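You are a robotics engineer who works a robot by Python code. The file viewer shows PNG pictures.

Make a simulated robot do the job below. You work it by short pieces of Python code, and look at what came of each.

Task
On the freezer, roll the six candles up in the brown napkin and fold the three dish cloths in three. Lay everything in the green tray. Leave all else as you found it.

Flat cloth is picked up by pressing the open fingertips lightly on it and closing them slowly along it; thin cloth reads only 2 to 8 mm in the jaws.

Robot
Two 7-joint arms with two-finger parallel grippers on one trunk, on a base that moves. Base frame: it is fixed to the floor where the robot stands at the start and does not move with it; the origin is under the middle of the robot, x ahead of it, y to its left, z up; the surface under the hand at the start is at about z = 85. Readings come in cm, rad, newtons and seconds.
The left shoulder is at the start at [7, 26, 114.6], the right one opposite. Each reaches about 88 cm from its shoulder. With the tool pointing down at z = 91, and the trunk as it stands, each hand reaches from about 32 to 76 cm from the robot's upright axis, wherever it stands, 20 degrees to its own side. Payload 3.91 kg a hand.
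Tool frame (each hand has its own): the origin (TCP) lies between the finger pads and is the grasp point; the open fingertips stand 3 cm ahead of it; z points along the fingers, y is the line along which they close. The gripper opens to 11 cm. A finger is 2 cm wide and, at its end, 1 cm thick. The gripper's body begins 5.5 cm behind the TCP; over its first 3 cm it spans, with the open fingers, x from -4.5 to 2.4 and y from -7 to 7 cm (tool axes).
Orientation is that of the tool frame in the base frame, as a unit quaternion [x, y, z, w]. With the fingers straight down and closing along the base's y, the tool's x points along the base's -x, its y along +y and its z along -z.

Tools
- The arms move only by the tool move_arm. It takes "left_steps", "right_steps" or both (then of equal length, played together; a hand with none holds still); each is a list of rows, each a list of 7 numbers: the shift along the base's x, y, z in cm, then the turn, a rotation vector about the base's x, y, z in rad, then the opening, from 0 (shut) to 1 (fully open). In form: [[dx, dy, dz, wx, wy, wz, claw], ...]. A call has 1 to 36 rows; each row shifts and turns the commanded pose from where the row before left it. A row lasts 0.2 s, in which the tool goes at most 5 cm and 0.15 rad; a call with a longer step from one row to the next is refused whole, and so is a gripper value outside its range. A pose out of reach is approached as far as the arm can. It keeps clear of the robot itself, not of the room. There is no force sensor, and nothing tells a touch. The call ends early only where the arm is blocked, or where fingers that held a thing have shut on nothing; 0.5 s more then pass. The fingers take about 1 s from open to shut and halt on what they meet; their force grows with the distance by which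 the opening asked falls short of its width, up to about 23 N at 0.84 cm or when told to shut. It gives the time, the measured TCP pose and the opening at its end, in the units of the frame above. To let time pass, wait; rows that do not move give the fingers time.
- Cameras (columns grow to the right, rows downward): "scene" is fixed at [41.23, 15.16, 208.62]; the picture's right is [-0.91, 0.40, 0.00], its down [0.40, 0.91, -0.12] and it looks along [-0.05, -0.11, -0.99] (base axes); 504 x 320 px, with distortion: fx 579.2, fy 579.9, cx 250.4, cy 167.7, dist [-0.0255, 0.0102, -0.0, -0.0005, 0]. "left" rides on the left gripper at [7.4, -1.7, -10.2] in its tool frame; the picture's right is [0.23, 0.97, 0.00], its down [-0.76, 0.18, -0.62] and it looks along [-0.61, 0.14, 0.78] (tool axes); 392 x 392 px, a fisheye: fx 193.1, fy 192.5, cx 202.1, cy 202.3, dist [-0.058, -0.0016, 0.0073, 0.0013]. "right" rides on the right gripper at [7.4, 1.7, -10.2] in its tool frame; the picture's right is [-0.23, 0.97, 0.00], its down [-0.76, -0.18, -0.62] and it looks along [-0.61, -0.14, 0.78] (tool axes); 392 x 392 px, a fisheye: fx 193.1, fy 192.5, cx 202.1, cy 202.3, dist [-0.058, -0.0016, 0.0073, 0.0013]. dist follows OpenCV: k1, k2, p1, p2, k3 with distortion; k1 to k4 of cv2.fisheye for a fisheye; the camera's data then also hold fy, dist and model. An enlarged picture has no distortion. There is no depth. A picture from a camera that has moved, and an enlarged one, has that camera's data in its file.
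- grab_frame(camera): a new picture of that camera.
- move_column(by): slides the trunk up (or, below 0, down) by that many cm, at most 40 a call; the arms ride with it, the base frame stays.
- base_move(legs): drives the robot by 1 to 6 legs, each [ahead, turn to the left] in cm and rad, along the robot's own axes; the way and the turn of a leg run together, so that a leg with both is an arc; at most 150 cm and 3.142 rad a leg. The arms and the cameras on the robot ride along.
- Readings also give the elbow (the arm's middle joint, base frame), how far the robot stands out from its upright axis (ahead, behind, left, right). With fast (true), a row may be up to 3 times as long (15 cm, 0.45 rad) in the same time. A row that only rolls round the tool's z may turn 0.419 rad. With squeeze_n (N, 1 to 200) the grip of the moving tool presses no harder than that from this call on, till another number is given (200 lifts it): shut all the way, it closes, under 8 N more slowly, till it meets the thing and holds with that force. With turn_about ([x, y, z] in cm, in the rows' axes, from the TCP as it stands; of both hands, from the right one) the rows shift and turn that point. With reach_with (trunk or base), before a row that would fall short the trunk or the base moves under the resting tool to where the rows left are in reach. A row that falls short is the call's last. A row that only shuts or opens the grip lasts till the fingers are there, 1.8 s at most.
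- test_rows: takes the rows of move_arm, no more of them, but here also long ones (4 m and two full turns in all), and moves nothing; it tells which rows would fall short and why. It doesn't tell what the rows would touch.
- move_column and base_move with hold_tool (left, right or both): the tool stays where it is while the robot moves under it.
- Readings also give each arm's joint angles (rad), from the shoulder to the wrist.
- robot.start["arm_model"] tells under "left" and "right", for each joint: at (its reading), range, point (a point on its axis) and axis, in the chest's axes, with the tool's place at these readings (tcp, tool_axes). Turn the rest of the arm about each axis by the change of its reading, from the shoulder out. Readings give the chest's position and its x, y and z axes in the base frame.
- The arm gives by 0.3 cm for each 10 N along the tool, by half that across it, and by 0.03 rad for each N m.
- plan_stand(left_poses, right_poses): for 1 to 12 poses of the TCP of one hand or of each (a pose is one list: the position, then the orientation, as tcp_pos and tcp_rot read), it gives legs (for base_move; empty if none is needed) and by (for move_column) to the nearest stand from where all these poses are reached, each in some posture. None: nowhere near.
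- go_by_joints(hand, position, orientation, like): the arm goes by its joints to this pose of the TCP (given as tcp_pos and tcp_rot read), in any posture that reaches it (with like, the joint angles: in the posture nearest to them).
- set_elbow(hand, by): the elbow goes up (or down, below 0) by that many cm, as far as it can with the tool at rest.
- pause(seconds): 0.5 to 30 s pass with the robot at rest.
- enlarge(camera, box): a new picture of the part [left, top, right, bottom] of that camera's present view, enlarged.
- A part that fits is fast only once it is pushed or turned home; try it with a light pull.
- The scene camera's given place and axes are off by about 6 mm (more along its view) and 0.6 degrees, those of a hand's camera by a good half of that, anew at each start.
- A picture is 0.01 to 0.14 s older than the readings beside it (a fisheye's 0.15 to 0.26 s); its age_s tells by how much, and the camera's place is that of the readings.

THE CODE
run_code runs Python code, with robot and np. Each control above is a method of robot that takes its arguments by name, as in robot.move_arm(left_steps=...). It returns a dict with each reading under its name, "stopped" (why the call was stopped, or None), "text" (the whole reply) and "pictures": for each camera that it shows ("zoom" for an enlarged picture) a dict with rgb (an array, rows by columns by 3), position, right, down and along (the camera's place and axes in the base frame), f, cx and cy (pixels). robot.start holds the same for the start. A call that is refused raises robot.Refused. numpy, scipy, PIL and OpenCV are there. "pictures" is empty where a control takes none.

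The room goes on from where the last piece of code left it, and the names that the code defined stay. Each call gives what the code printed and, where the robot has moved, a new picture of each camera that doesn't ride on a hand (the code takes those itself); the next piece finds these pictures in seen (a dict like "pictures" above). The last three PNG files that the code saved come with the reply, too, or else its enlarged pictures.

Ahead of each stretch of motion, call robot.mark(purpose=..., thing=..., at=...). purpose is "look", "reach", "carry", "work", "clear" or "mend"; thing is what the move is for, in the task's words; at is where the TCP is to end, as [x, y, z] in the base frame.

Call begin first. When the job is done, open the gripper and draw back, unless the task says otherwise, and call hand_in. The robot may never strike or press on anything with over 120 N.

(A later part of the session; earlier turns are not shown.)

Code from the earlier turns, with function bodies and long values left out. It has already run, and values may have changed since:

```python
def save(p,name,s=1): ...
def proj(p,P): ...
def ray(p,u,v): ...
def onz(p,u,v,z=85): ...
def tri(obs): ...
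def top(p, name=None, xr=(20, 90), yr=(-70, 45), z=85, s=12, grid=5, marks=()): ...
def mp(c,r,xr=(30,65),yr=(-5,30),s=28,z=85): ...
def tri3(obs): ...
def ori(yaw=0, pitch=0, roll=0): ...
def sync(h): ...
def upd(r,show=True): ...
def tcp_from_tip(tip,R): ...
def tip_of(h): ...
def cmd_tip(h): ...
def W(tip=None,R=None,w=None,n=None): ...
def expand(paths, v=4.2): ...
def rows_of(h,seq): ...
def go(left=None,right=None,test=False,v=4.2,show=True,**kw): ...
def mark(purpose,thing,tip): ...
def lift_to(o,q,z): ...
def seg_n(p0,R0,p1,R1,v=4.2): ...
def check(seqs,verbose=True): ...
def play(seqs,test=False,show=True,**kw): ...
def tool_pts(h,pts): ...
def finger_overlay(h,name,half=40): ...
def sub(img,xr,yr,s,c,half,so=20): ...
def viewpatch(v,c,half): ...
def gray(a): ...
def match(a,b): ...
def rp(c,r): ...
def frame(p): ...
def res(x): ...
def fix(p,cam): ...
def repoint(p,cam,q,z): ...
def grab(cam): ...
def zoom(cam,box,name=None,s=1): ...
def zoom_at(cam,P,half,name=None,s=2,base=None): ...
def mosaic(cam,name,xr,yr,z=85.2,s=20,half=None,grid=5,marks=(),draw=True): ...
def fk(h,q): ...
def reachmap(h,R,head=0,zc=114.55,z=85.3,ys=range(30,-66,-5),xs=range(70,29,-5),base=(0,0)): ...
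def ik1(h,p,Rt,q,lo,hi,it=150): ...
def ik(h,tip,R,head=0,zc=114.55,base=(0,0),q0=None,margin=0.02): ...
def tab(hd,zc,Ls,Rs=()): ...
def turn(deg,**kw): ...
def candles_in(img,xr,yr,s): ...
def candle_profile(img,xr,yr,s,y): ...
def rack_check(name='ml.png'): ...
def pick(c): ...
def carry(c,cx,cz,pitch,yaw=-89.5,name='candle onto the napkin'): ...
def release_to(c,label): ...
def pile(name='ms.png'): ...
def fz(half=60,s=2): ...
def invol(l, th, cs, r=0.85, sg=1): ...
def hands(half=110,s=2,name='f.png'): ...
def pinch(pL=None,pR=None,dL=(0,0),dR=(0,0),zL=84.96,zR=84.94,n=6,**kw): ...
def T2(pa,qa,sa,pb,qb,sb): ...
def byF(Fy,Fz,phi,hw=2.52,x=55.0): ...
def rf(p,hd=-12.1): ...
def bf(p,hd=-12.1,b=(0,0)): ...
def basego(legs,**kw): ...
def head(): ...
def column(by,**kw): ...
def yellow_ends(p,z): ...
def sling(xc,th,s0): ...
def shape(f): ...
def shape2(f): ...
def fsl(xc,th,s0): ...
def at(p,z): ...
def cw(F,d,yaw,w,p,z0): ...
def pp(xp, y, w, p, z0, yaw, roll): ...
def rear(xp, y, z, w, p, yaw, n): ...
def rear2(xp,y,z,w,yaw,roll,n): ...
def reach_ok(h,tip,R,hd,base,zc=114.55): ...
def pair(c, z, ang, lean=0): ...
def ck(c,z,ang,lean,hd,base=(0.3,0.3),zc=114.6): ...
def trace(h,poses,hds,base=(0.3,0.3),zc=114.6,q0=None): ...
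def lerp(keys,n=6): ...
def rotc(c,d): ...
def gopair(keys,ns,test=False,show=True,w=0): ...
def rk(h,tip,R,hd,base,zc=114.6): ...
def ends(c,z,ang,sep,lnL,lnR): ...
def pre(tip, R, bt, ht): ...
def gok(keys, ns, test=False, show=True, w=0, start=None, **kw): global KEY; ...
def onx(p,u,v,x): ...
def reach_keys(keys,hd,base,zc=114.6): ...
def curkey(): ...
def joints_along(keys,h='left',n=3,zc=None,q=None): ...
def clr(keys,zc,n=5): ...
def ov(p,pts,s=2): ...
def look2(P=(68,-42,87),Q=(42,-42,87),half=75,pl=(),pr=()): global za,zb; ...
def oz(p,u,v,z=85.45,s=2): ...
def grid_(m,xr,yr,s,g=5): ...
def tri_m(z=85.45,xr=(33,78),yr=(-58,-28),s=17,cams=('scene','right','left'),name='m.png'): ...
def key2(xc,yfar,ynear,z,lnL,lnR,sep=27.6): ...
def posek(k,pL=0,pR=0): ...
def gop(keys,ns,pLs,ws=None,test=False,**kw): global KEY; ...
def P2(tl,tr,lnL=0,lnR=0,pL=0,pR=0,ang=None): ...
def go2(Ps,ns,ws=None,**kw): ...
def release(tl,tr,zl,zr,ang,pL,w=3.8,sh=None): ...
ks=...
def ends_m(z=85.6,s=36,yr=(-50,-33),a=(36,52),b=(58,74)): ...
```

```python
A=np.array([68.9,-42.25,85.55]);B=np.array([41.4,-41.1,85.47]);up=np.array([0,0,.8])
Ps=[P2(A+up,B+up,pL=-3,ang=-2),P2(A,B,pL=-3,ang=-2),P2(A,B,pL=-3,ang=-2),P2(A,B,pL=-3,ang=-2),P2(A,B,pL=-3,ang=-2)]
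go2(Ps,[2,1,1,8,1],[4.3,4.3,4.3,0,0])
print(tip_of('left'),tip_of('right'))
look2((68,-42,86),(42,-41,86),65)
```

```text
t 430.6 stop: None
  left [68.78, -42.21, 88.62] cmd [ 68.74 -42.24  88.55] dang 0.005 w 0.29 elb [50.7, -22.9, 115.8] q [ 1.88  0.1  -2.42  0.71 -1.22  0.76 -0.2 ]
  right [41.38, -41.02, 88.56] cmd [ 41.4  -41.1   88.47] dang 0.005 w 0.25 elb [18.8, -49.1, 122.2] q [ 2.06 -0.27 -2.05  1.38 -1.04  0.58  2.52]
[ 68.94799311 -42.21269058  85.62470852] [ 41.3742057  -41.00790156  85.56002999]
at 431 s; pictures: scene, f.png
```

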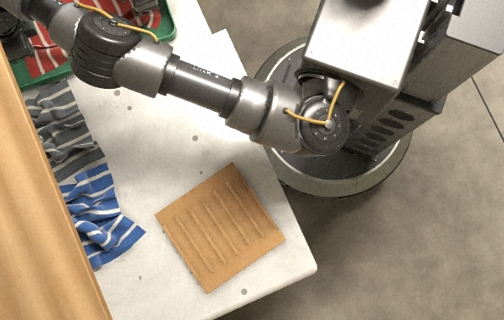

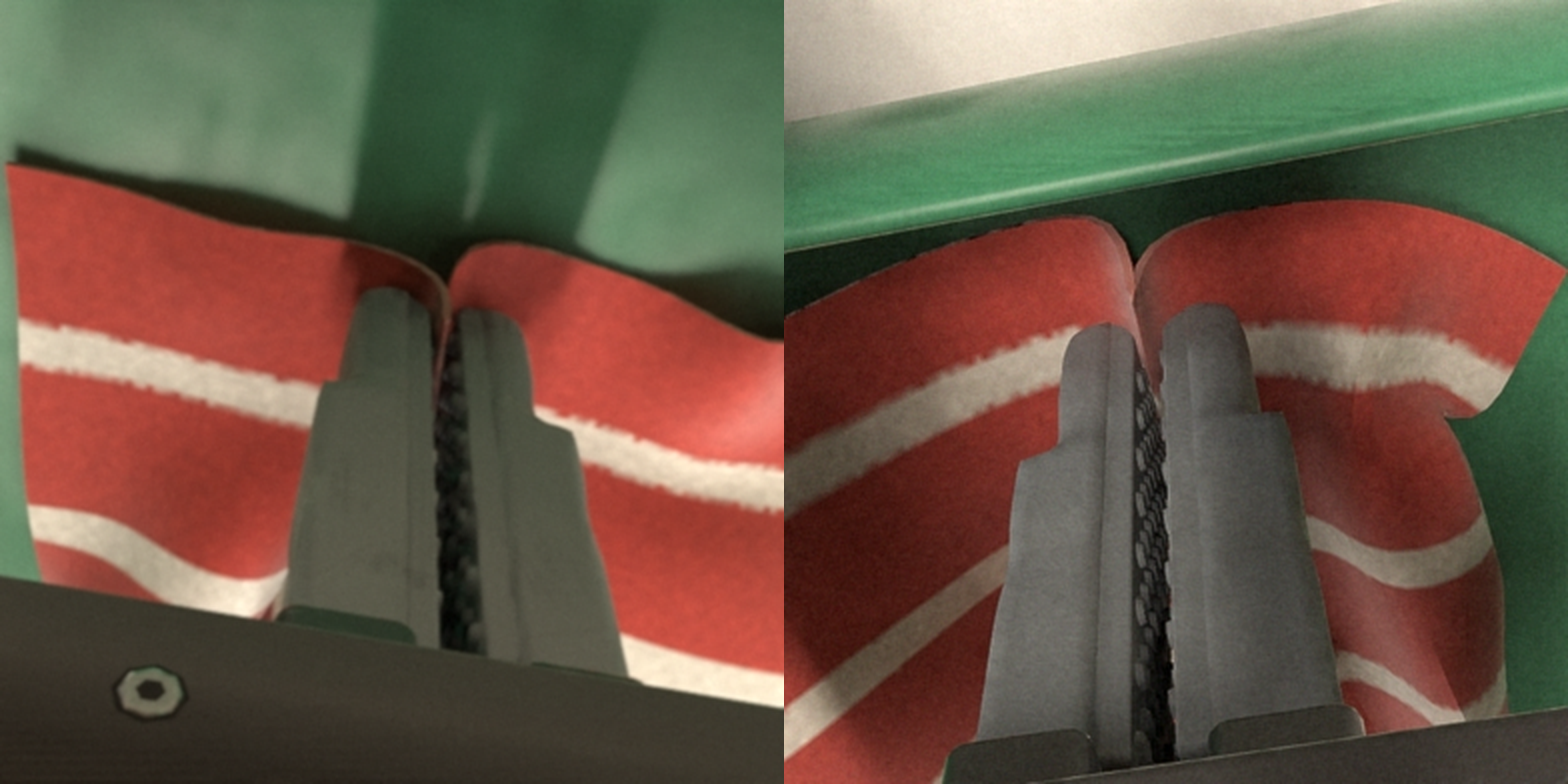

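```python
mark('work','red dish cloth',(55.2,-35.6,102.3))
ks=[(55.15,-41.6,90,-2.5,27.5,8,-3),(55.15,-39.5,97,-3,27.5,18,-8),(55.15,-35.6,102.3,-3,27.5,26,-12)]
if gop(ks,[2,3,3],[-2,0,0],test=True):
    gop(ks,[2,3,3],[-2,0,0])
    look2((68,-37,92),(42,-37,92),80);tri_m(z=85.6)
```

```text
8 rows: every row is in reach
t 432.9 stop: None
  left [69.11, -35.06, 104.78] cmd [ 68.95 -35.01 105.  ] dang 0.006 w 0.29 elb [56.8, -2.7, 123.8] q [ 2.18  0.64 -2.    1.25 -1.2   0.57 -0.12]
  right [41.48, -35.56, 105.17] cmd [ 41.39 -35.5  105.23] dang 0.006 w 0.25 elb [15.1, -46.1, 129.8] q [ 2.3  -0.25 -1.88  1.22 -1.12  0.98  2.49]
at 436 s; pictures: scene, f.png, m.png
```

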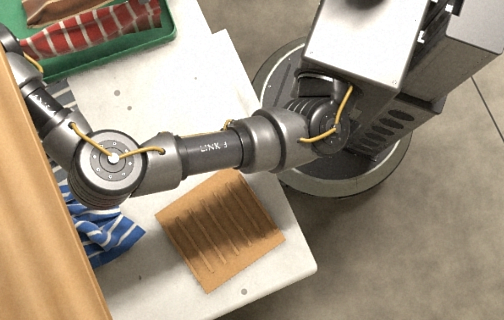

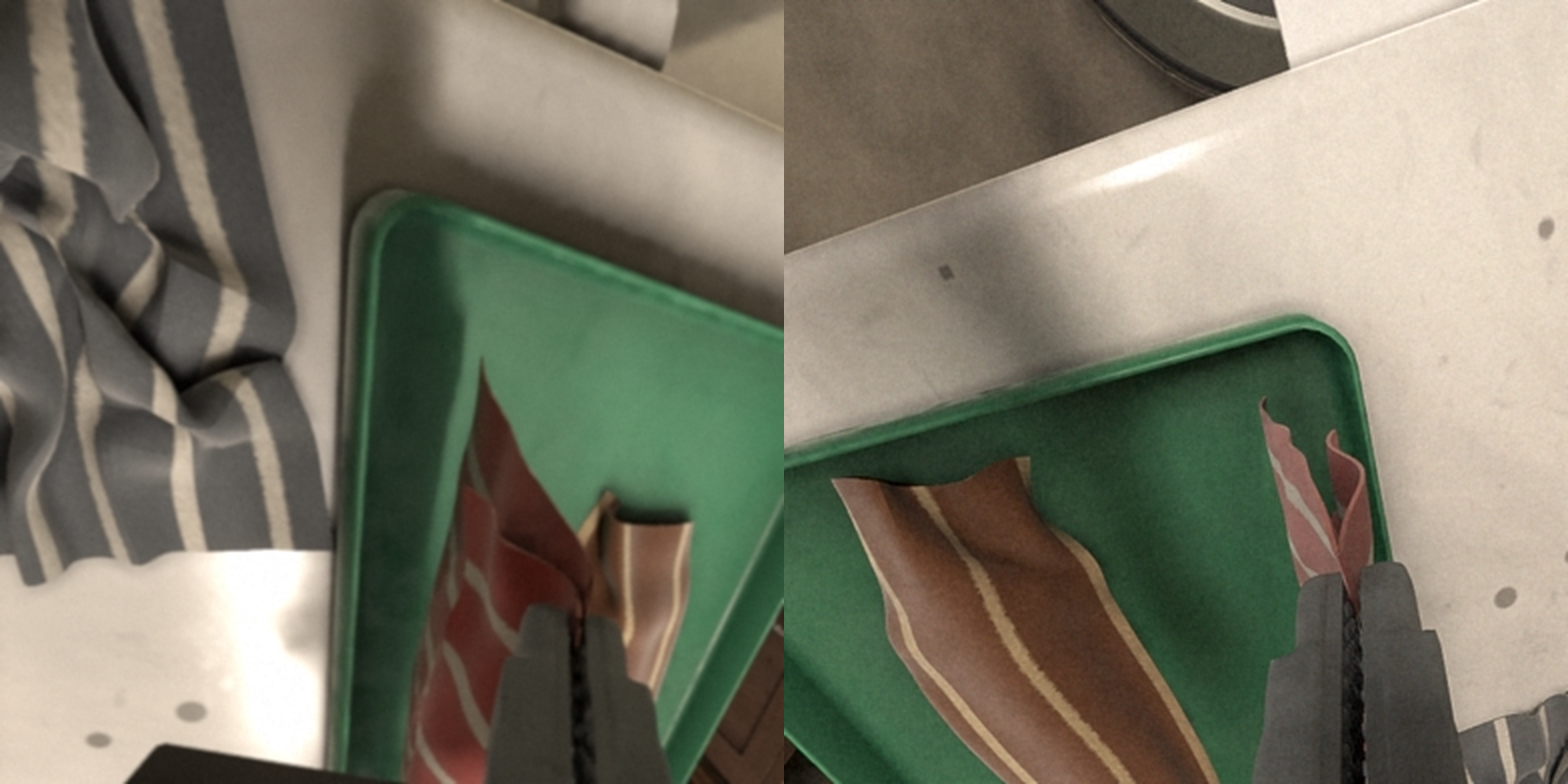

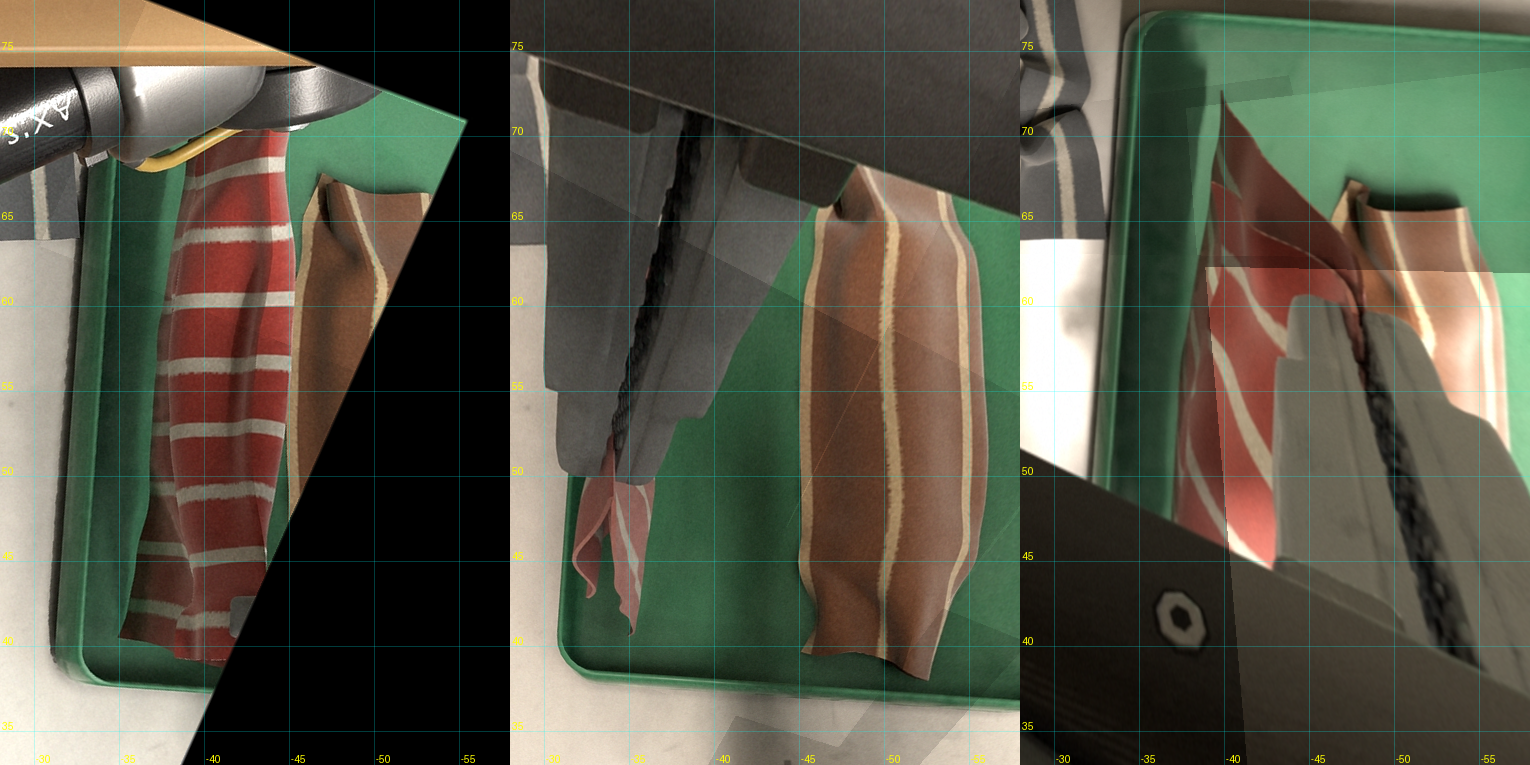

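```python
zs=zoom_at('scene',[41,-36,91],42);zb=zoom_at('right',[40,-35,92],38)
A=ov(zs,[]);B=ov(zb,[]);print(A.shape,B.shape)
H=max(A.shape[0],B.shape[0]);A2=np.zeros((H,A.shape[1],3),'uint8');A2[:A.shape[0]]=A
save(np.hstack([A2,B]),'f.png');print(zb['position'],tip_of('right'),tip_of('left'))
```

```text
(638, 1008, 3) (784, 784, 3)
[ 33.76106365 -35.81806427 115.12974674] [ 41.50201156 -34.92207281 102.23869238] [ 69.03792778 -36.37934262 102.08664881]
at 436 s; pictures: f.png
```

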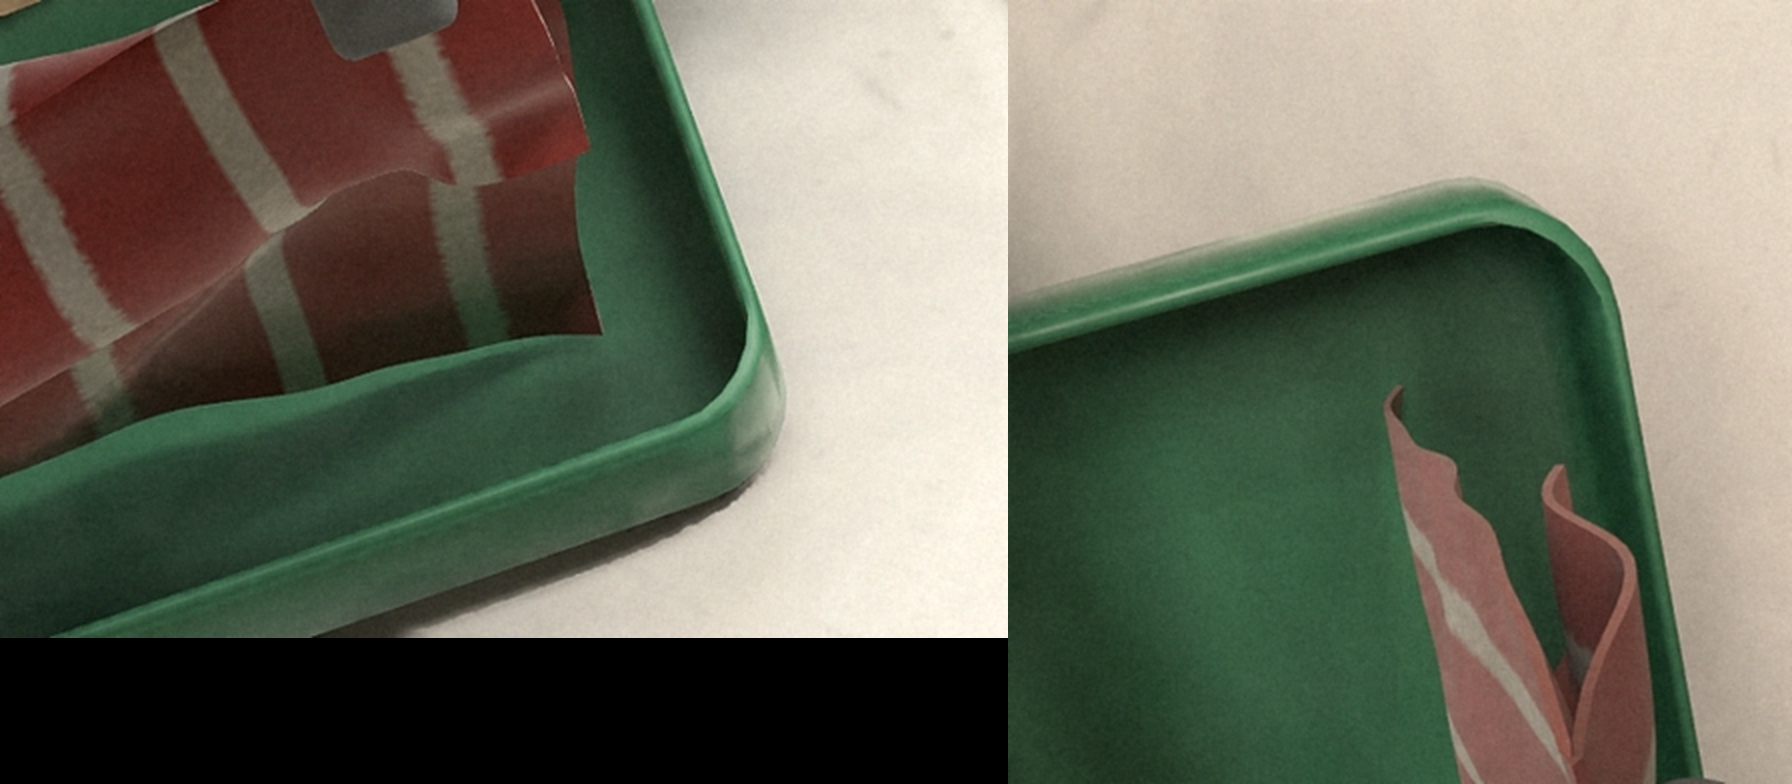

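```python
print('bottom',T2(zs,(602,335),2,zb,(1402-1008,386),2))
print('flap',T2(zs,(590,151),2,zb,(1561-1008,465),2))
print('tray corner check',T2(zs,(755,380),2,zb,(1570-1008,228),2))
```

```text
bottom (array([ 40.53, -34.88,  85.69]), [0.05, 0.05])
flap (array([ 39.57, -33.67,  96.11]), [0.06, 0.06])
tray corner check (array([ 38.43, -31.72,  88.88]), [0.09, 0.09])
at 436 s; pictures: none, as the robot has not moved
```

```python
gop([key2(55.15,-35.6,-35.0,104.3,28,-14,27.55)],[2],[0])
look2((68,-37,92),(42,-37,92),80);tri_m(z=85.6)
```

```text
t 436.7 stop: None
  left [69.05, -34.19, 106.75] cmd [ 68.95 -34.19 106.95] dang 0.004 w 0.29 elb [56.7, -1.2, 124.3] q [ 2.21  0.67 -1.97  1.28 -1.21  0.56 -0.09]
  right [41.39, -35.68, 107.23] cmd [ 41.36 -35.73 107.21] dang 0.003 w 0.25 elb [14.6, -45.7, 130.6] q [ 2.33 -0.25 -1.9   1.18 -1.12  1.05  2.43]
at 438 s; pictures: scene, f.png, m.png
```

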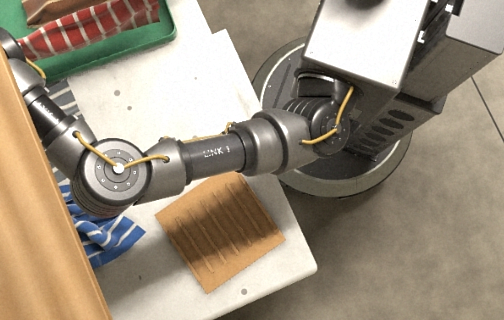

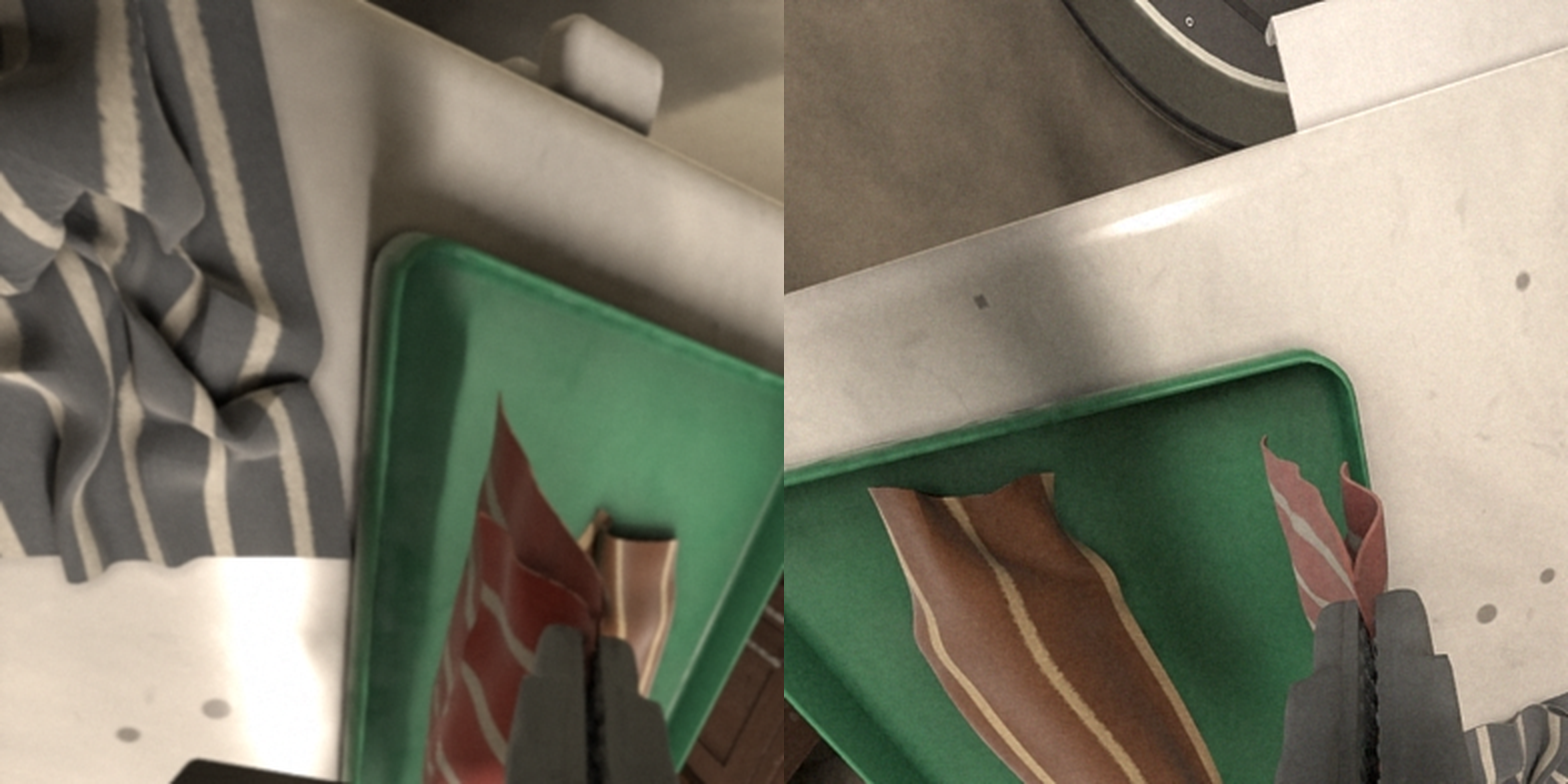

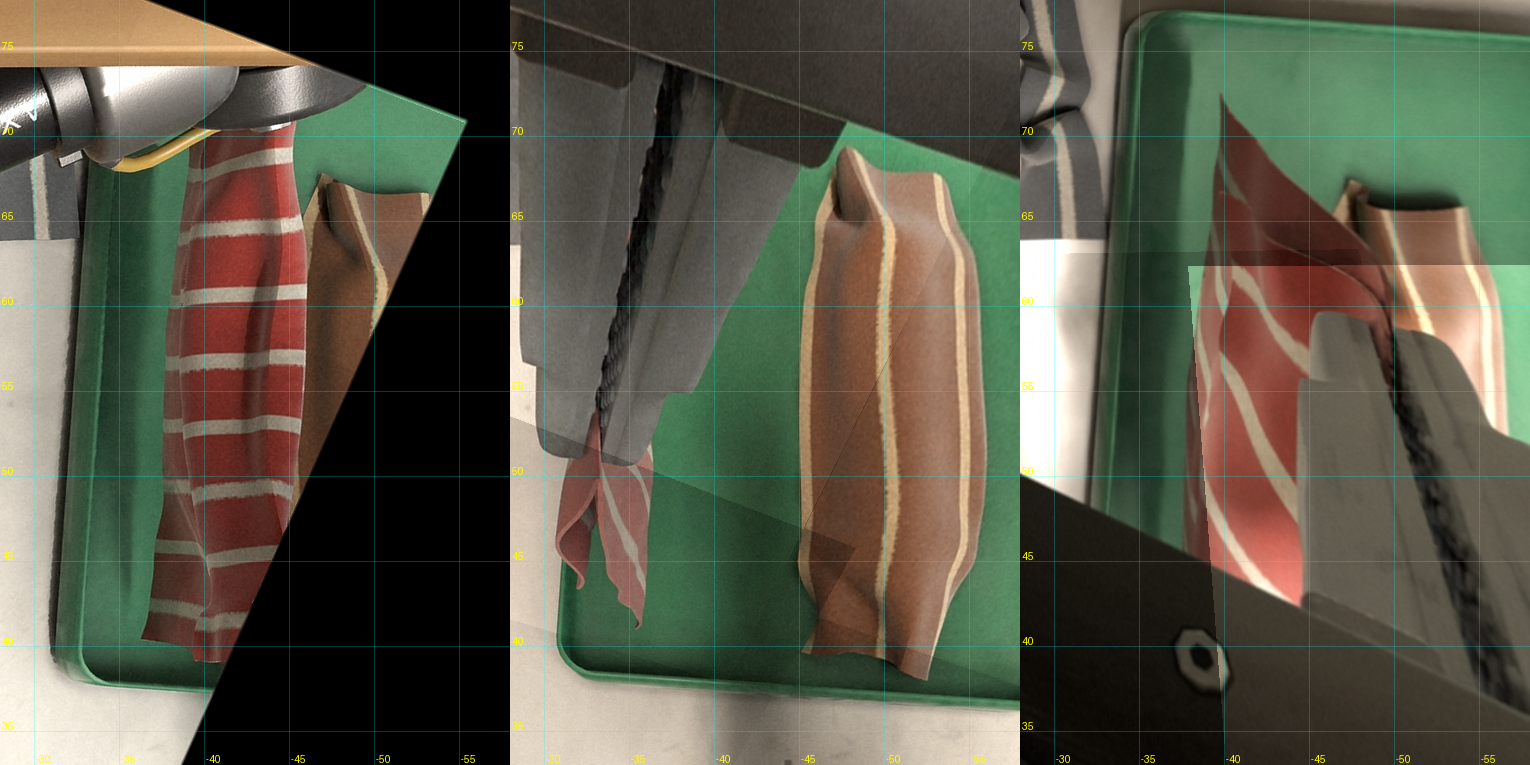

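```python
ks=[key2(54.7,-35.3,-34.9,102.9,24,-13,27.55),key2(54.7,-39.3,-38.7,100.4,22,-11,27.55),key2(54.9,-42.5,-41.5,97.5,19,-9,27.55),key2(55.1,-45.2,-43.6,94.6,16,-7,27.55)]
if gop(ks,[2,1,2,3],[0,0,0,0],test=True):
    gop(ks,[2,1,2,3],[0,0,0,0])
    look2((69,-41,87),(41,-41,87),70);tri_m(z=85.6)
```

```text
8 rows: every row is in reach
t 439.8 stop: None
  left [68.98, -44.37, 97.32] cmd [ 68.9  -44.37  97.48] dang 0.008 w 0.29 elb [53.0, -17.6, 120.3] q [ 2.    0.26 -2.18  0.8  -1.18  0.72 -0.21]
  right [41.37, -44.04, 97.48] cmd [ 41.33 -43.96  97.58] dang 0.004 w 0.25 elb [15.5, -50.7, 126.5] q [ 2.18 -0.18 -2.03  1.3  -1.06  0.81  2.41]
at 441 s; pictures: scene, f.png, m.png
```

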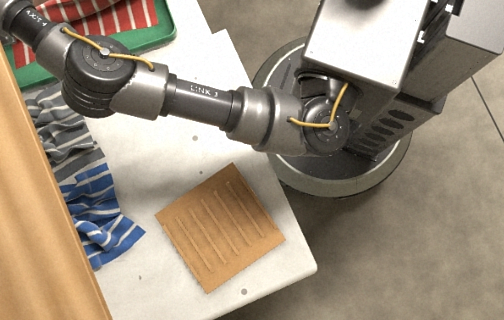

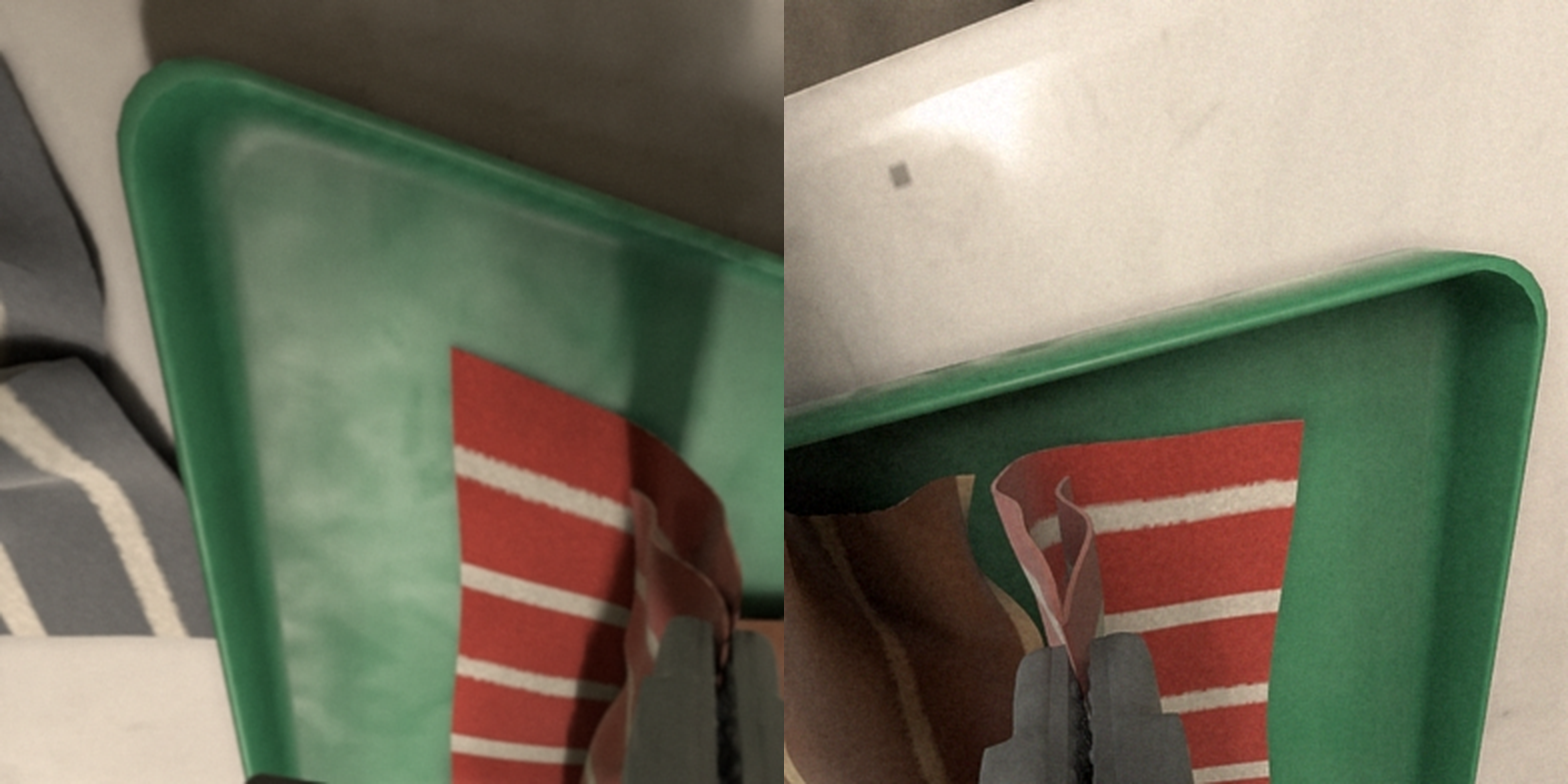

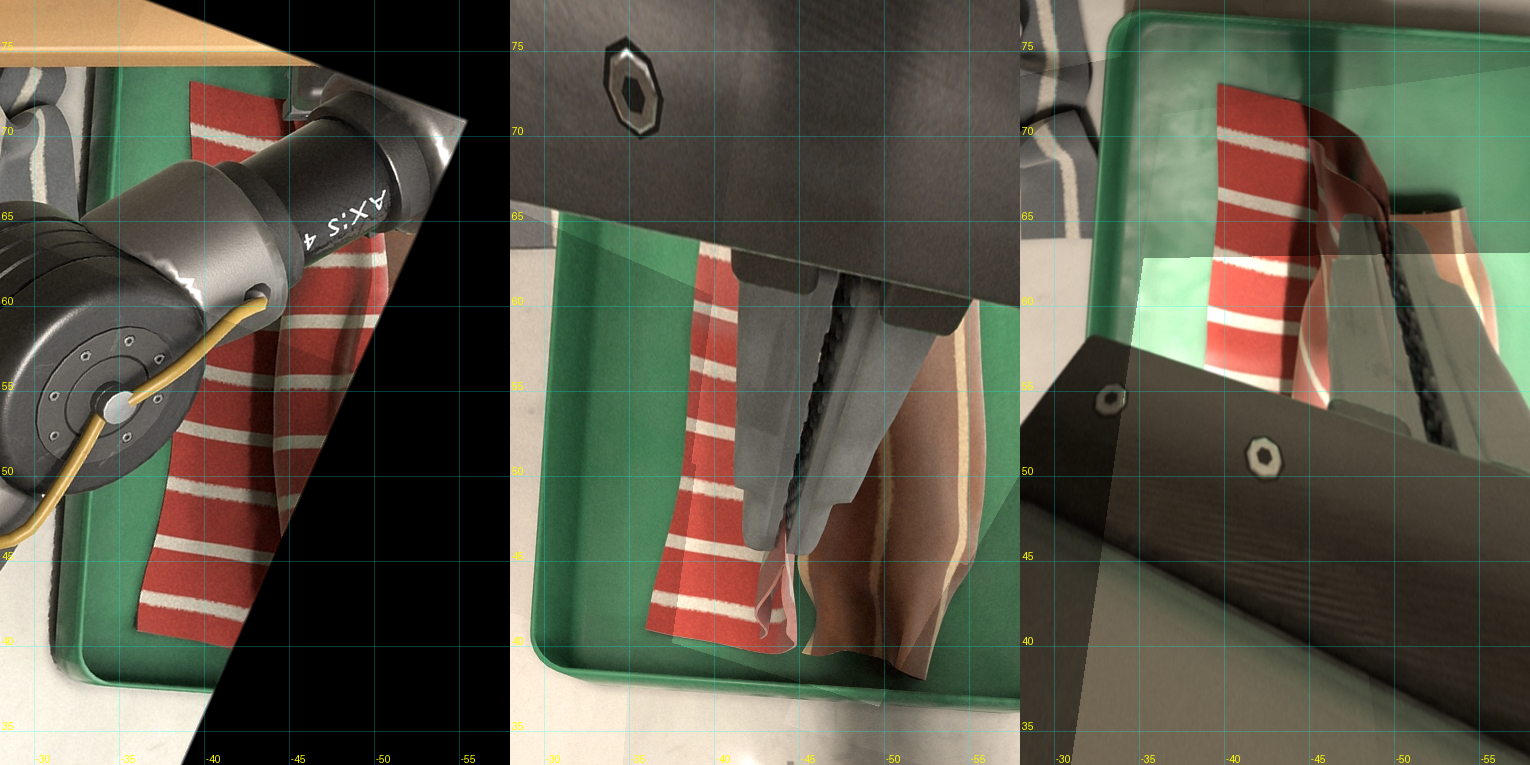

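```python
ks=[key2(55.2,-48.9,-46.6,92.9,18,-5,27.55)]
if gop(ks,[4],[0],test=True):
    gop(ks,[4],[0])
    look2((69,-44,87),(41,-43,87),65);tri_m(z=85.8)
```

```text
4 rows: every row is in reach
t 441.9 stop: None
  left [69.08, -47.96, 95.63] cmd [ 69.   -47.98  95.75] dang 0.003 w 0.29 elb [51.0, -21.9, 117.8] q [ 1.93  0.13 -2.3   0.59 -1.09  0.87 -0.23]
  right [41.51, -46.83, 95.82] cmd [ 41.45 -46.86  95.89] dang 0.006 w 0.25 elb [15.8, -51.3, 125.6] q [ 2.15 -0.17 -2.08  1.27 -1.07  0.79  2.38]
at 442 s; pictures: scene, f.png, m.png
```

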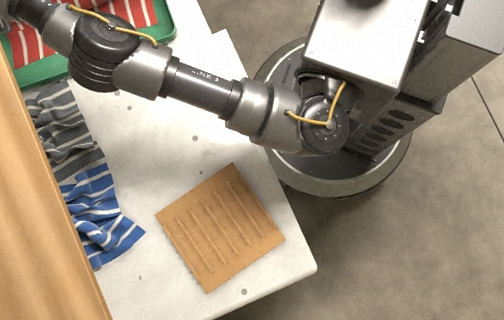

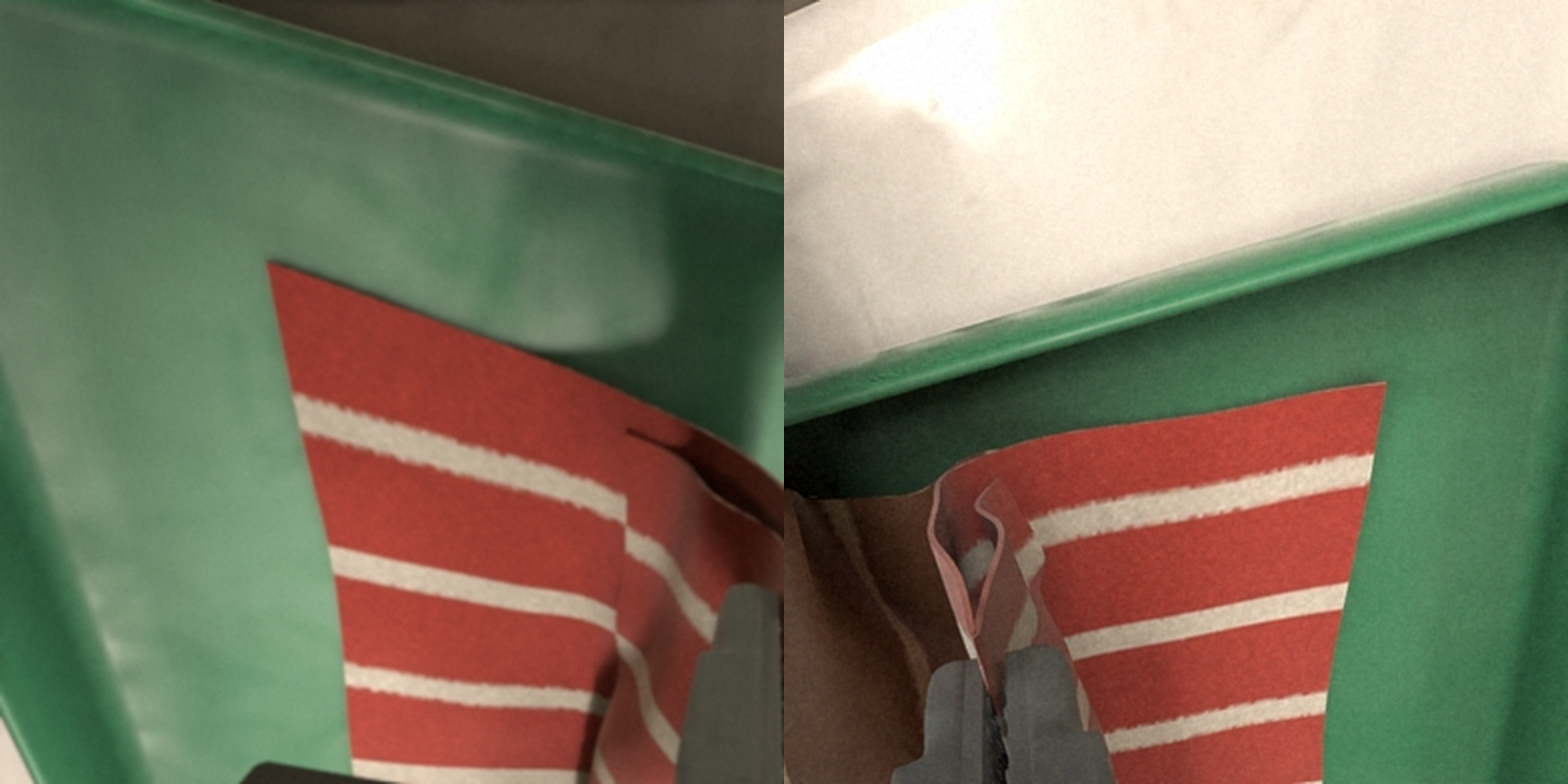

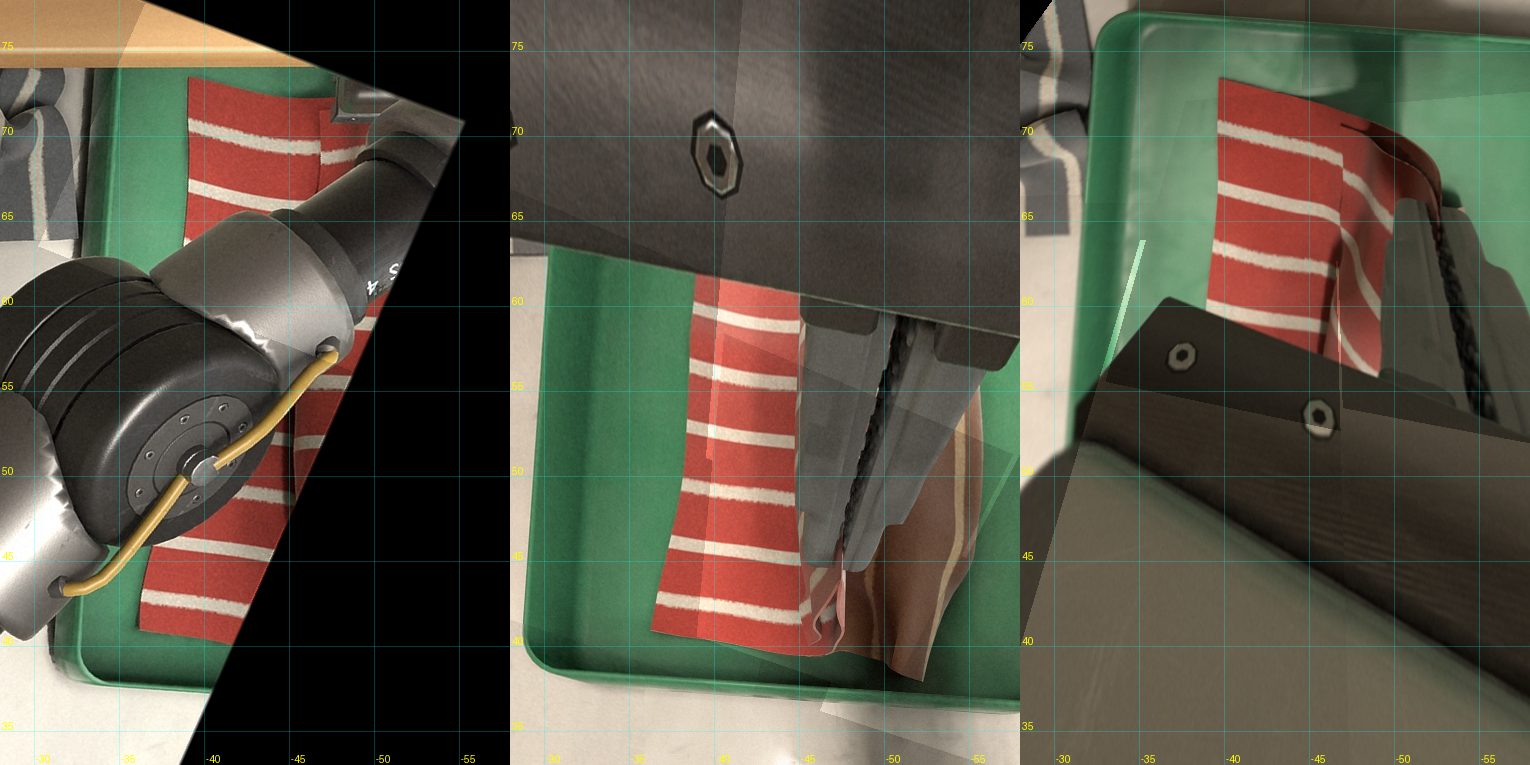

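```python
def gop2(keys,ns,pLs,pRs,ws=None,test=False,**kw):
    P=[posek(np.array(k),p,q) for k,p,q in zip(keys,pLs,pRs)];ws=ws or [0]*len(keys)
    r=go([W(*a[0],w,n) for a,n,w in zip(P,ns,ws)],[W(*a[1],w,n) for a,n,w in zip(P,ns,ws)],test=test,**kw)
    if not test:
        global KEY;KEY=np.array(keys[-1])
    return r
for lr,pr in ((30,0),(30,-10),(20,0),(20,-10),(12,0),(12,-8)):
    ks=[key2(55.4,-46.8,-44.2,91.9,20,lr*.1,27.55),key2(55.8,-43.9,-41.1,90.3,24,lr*.4,27.55),key2(56.1,-41.4,-38.6,88.3,28,lr*.75,27.55),key2(56.2,-41.0,-38.2,87,30,lr,27.55),key2(56.3,-38.5,-35.7,87.2,30,lr,27.55)]
    print(lr,pr,gop2(ks,[2,2,2,2,2],[0]*5,[pr*f for f in(.2,.5,.8,1,1)],test=True))
```

```text
10 rows: right hand would fall short: row 4, 5, 6, 7, 8 (row 4: the arm would meet the robot's body; short by 2.0 cm and 0.087 rad; no clear posture reaches the last pose from here; it does with the tool turned by [0.524, -0.052, 0.0] rad about the base axes; with reach_with the robot looks for a place from which the rows are in reach)
30 0 False
10 rows: right hand would fall short: row 5, 6, 7, 8, 9, 10 (row 5: the arm would meet the robot's body; short by 0.9 cm and 0.052 rad; no clear posture reaches the last pose from here; it does with the tool turned by [0.506, -0.052, 0.087] rad about the base axes; with reach_with the robot looks for a place from which the rows are in reach)
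30 -10 False
10 rows: right hand would fall short: row 4, 6, 7, 8, 9, 10 (row 4: the arm would meet the robot's body; short by 1.0 cm and 0.035 rad; no clear posture reaches the last pose from here; it does with the tool turned by [0.175, -0.192, 0.07] rad about the base axes; with reach_with the robot looks for a place from which the rows are in reach)
20 0 False
10 rows: right hand would fall short: row 6, 9, 10 (row 6: the arm would meet the robot's body; short by 1.7 cm and 0.07 rad; no clear posture reaches the last pose from here; it does with the tool turned by [0.262, -0.035, 0.052] rad about the base axes; with reach_with the robot looks for a place from which the rows are in reach)
20 -10 False
10 rows: right hand would fall short: row 6, 7, 8, 10 (row 6: the arm would meet the robot's body; short by 1.6 cm and 0.035 rad; no clear posture reaches the last pose from here; it does with the tool turned by [0.262, -0.035, 0.0] rad about the base axes; with reach_with the robot looks for a place from which the rows are in reach)
12 0 False
10 rows: right hand would fall short: row 9 (row 9: the arm would meet the robot's body; short by 0.5 cm and 0.0 rad; the last pose is in reach with the trunk moved by 5.0 cm; with reach_with the robot looks for a place from which the rows are in reach)
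12 -8 False
at 442 s; pictures: scene
```

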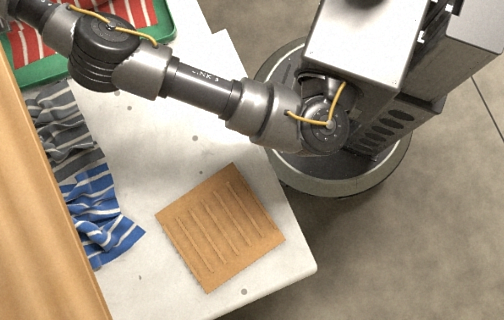

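```python
ks=[key2(55.4,-46.8,-44.2,91.9,20,-3,27.55),key2(55.8,-43.9,-41.1,90.3,22,0,27.55),key2(56.1,-41.5,-38.7,88.4,24,3,27.55),key2(56.2,-41.1,-38.3,87.0,25,5,27.55)]
if gop2(ks,[2,3,3,2],[0]*4,[-1,-2,-3,-4],test=True):
    gop2(ks,[2,3,3,2],[0]*4,[-1,-2,-3,-4])
    look2((70,-43,86),(41,-41,86),70);tri_m(z=85.9)
```

```text
10 rows: every row is in reach
t 444.9 stop: None
  left [70.12, -39.81, 89.59] cmd [ 70.03 -39.84  89.72] dang 0.002 w 0.29 elb [59.2, -7.4, 114.9] q [ 1.86  0.59 -1.94  1.19 -1.02  0.41 -0.17]
  right [42.3, -37.98, 89.98] cmd [ 42.32 -38.02  89.98] dang 0.003 w 0.25 elb [19.6, -46.4, 122.7] q [ 2.09 -0.34 -1.96  1.39 -1.14  0.47  2.65]
at 445 s; pictures: scene, f.png, m.png
```

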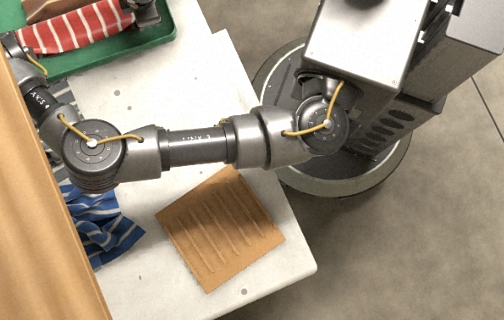

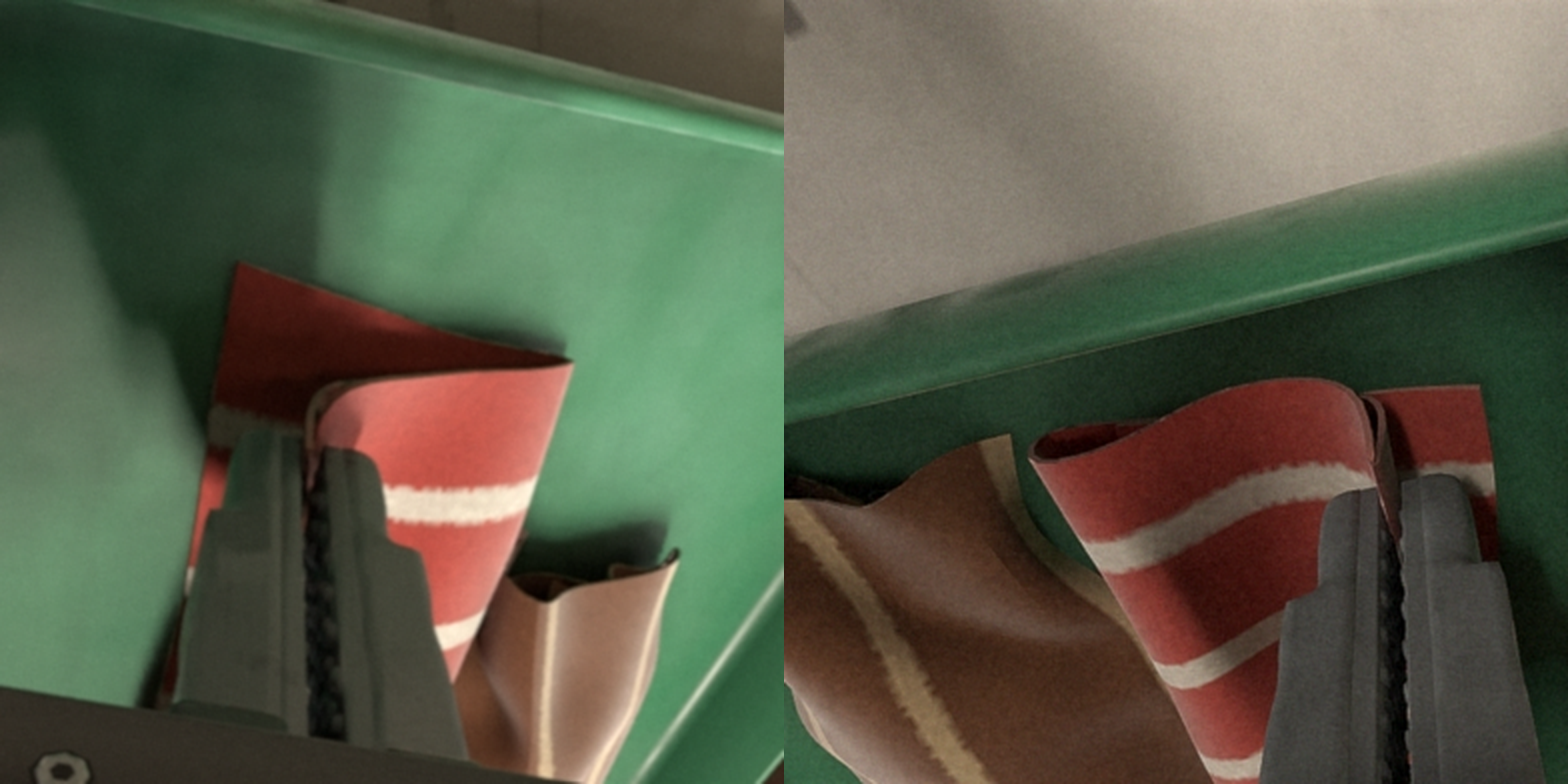

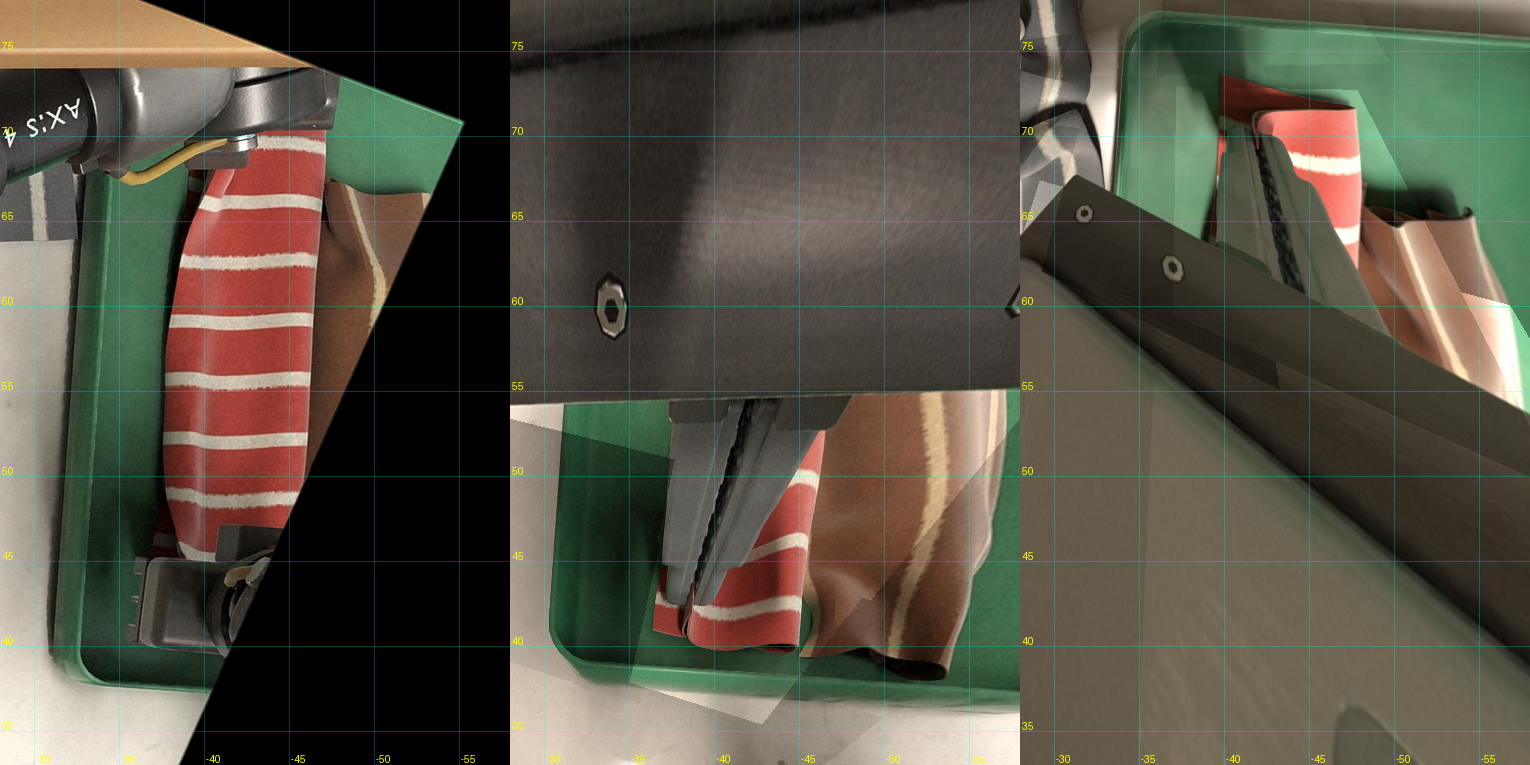

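```python
mark('clear','red dish cloth',(56.3,-38.5,90))
ks=[key2(56.35,-39.8,-37.0,86.9,22,5,27.55),key2(56.4,-38.8,-36.2,87.3,20,4,27.55),key2(56.4,-38.8,-36.2,90.5,18,2,27.55)]
if gop2(ks,[4,2,2],[0]*3,[-4,-4,-4],ws=[2.6,2.6,3],test=True):
    gop2(ks,[4,2,2],[0]*3,[-4,-4,-4],ws=[2.6,2.6,3])
    look2((70,-43,86),(41,-41,86),70);tri_m(z=85.9)
```

```text
8 rows: every row is in reach
t 447.0 stop: None
  left [70.36, -37.86, 93.14] cmd [ 70.2  -37.88  93.35] dang 0.002 w 2.99 elb [57.7, -8.9, 118.5] q [ 1.97  0.52 -2.05  1.13 -1.14  0.52 -0.2 ]
  right [42.56, -36.1, 93.45] cmd [ 42.49 -36.08  93.49] dang 0.006 w 3.06 elb [18.9, -45.9, 124.2] q [ 2.13 -0.33 -1.89  1.36 -1.17  0.55  2.63]
at 447 s; pictures: scene, f.png, m.png
```

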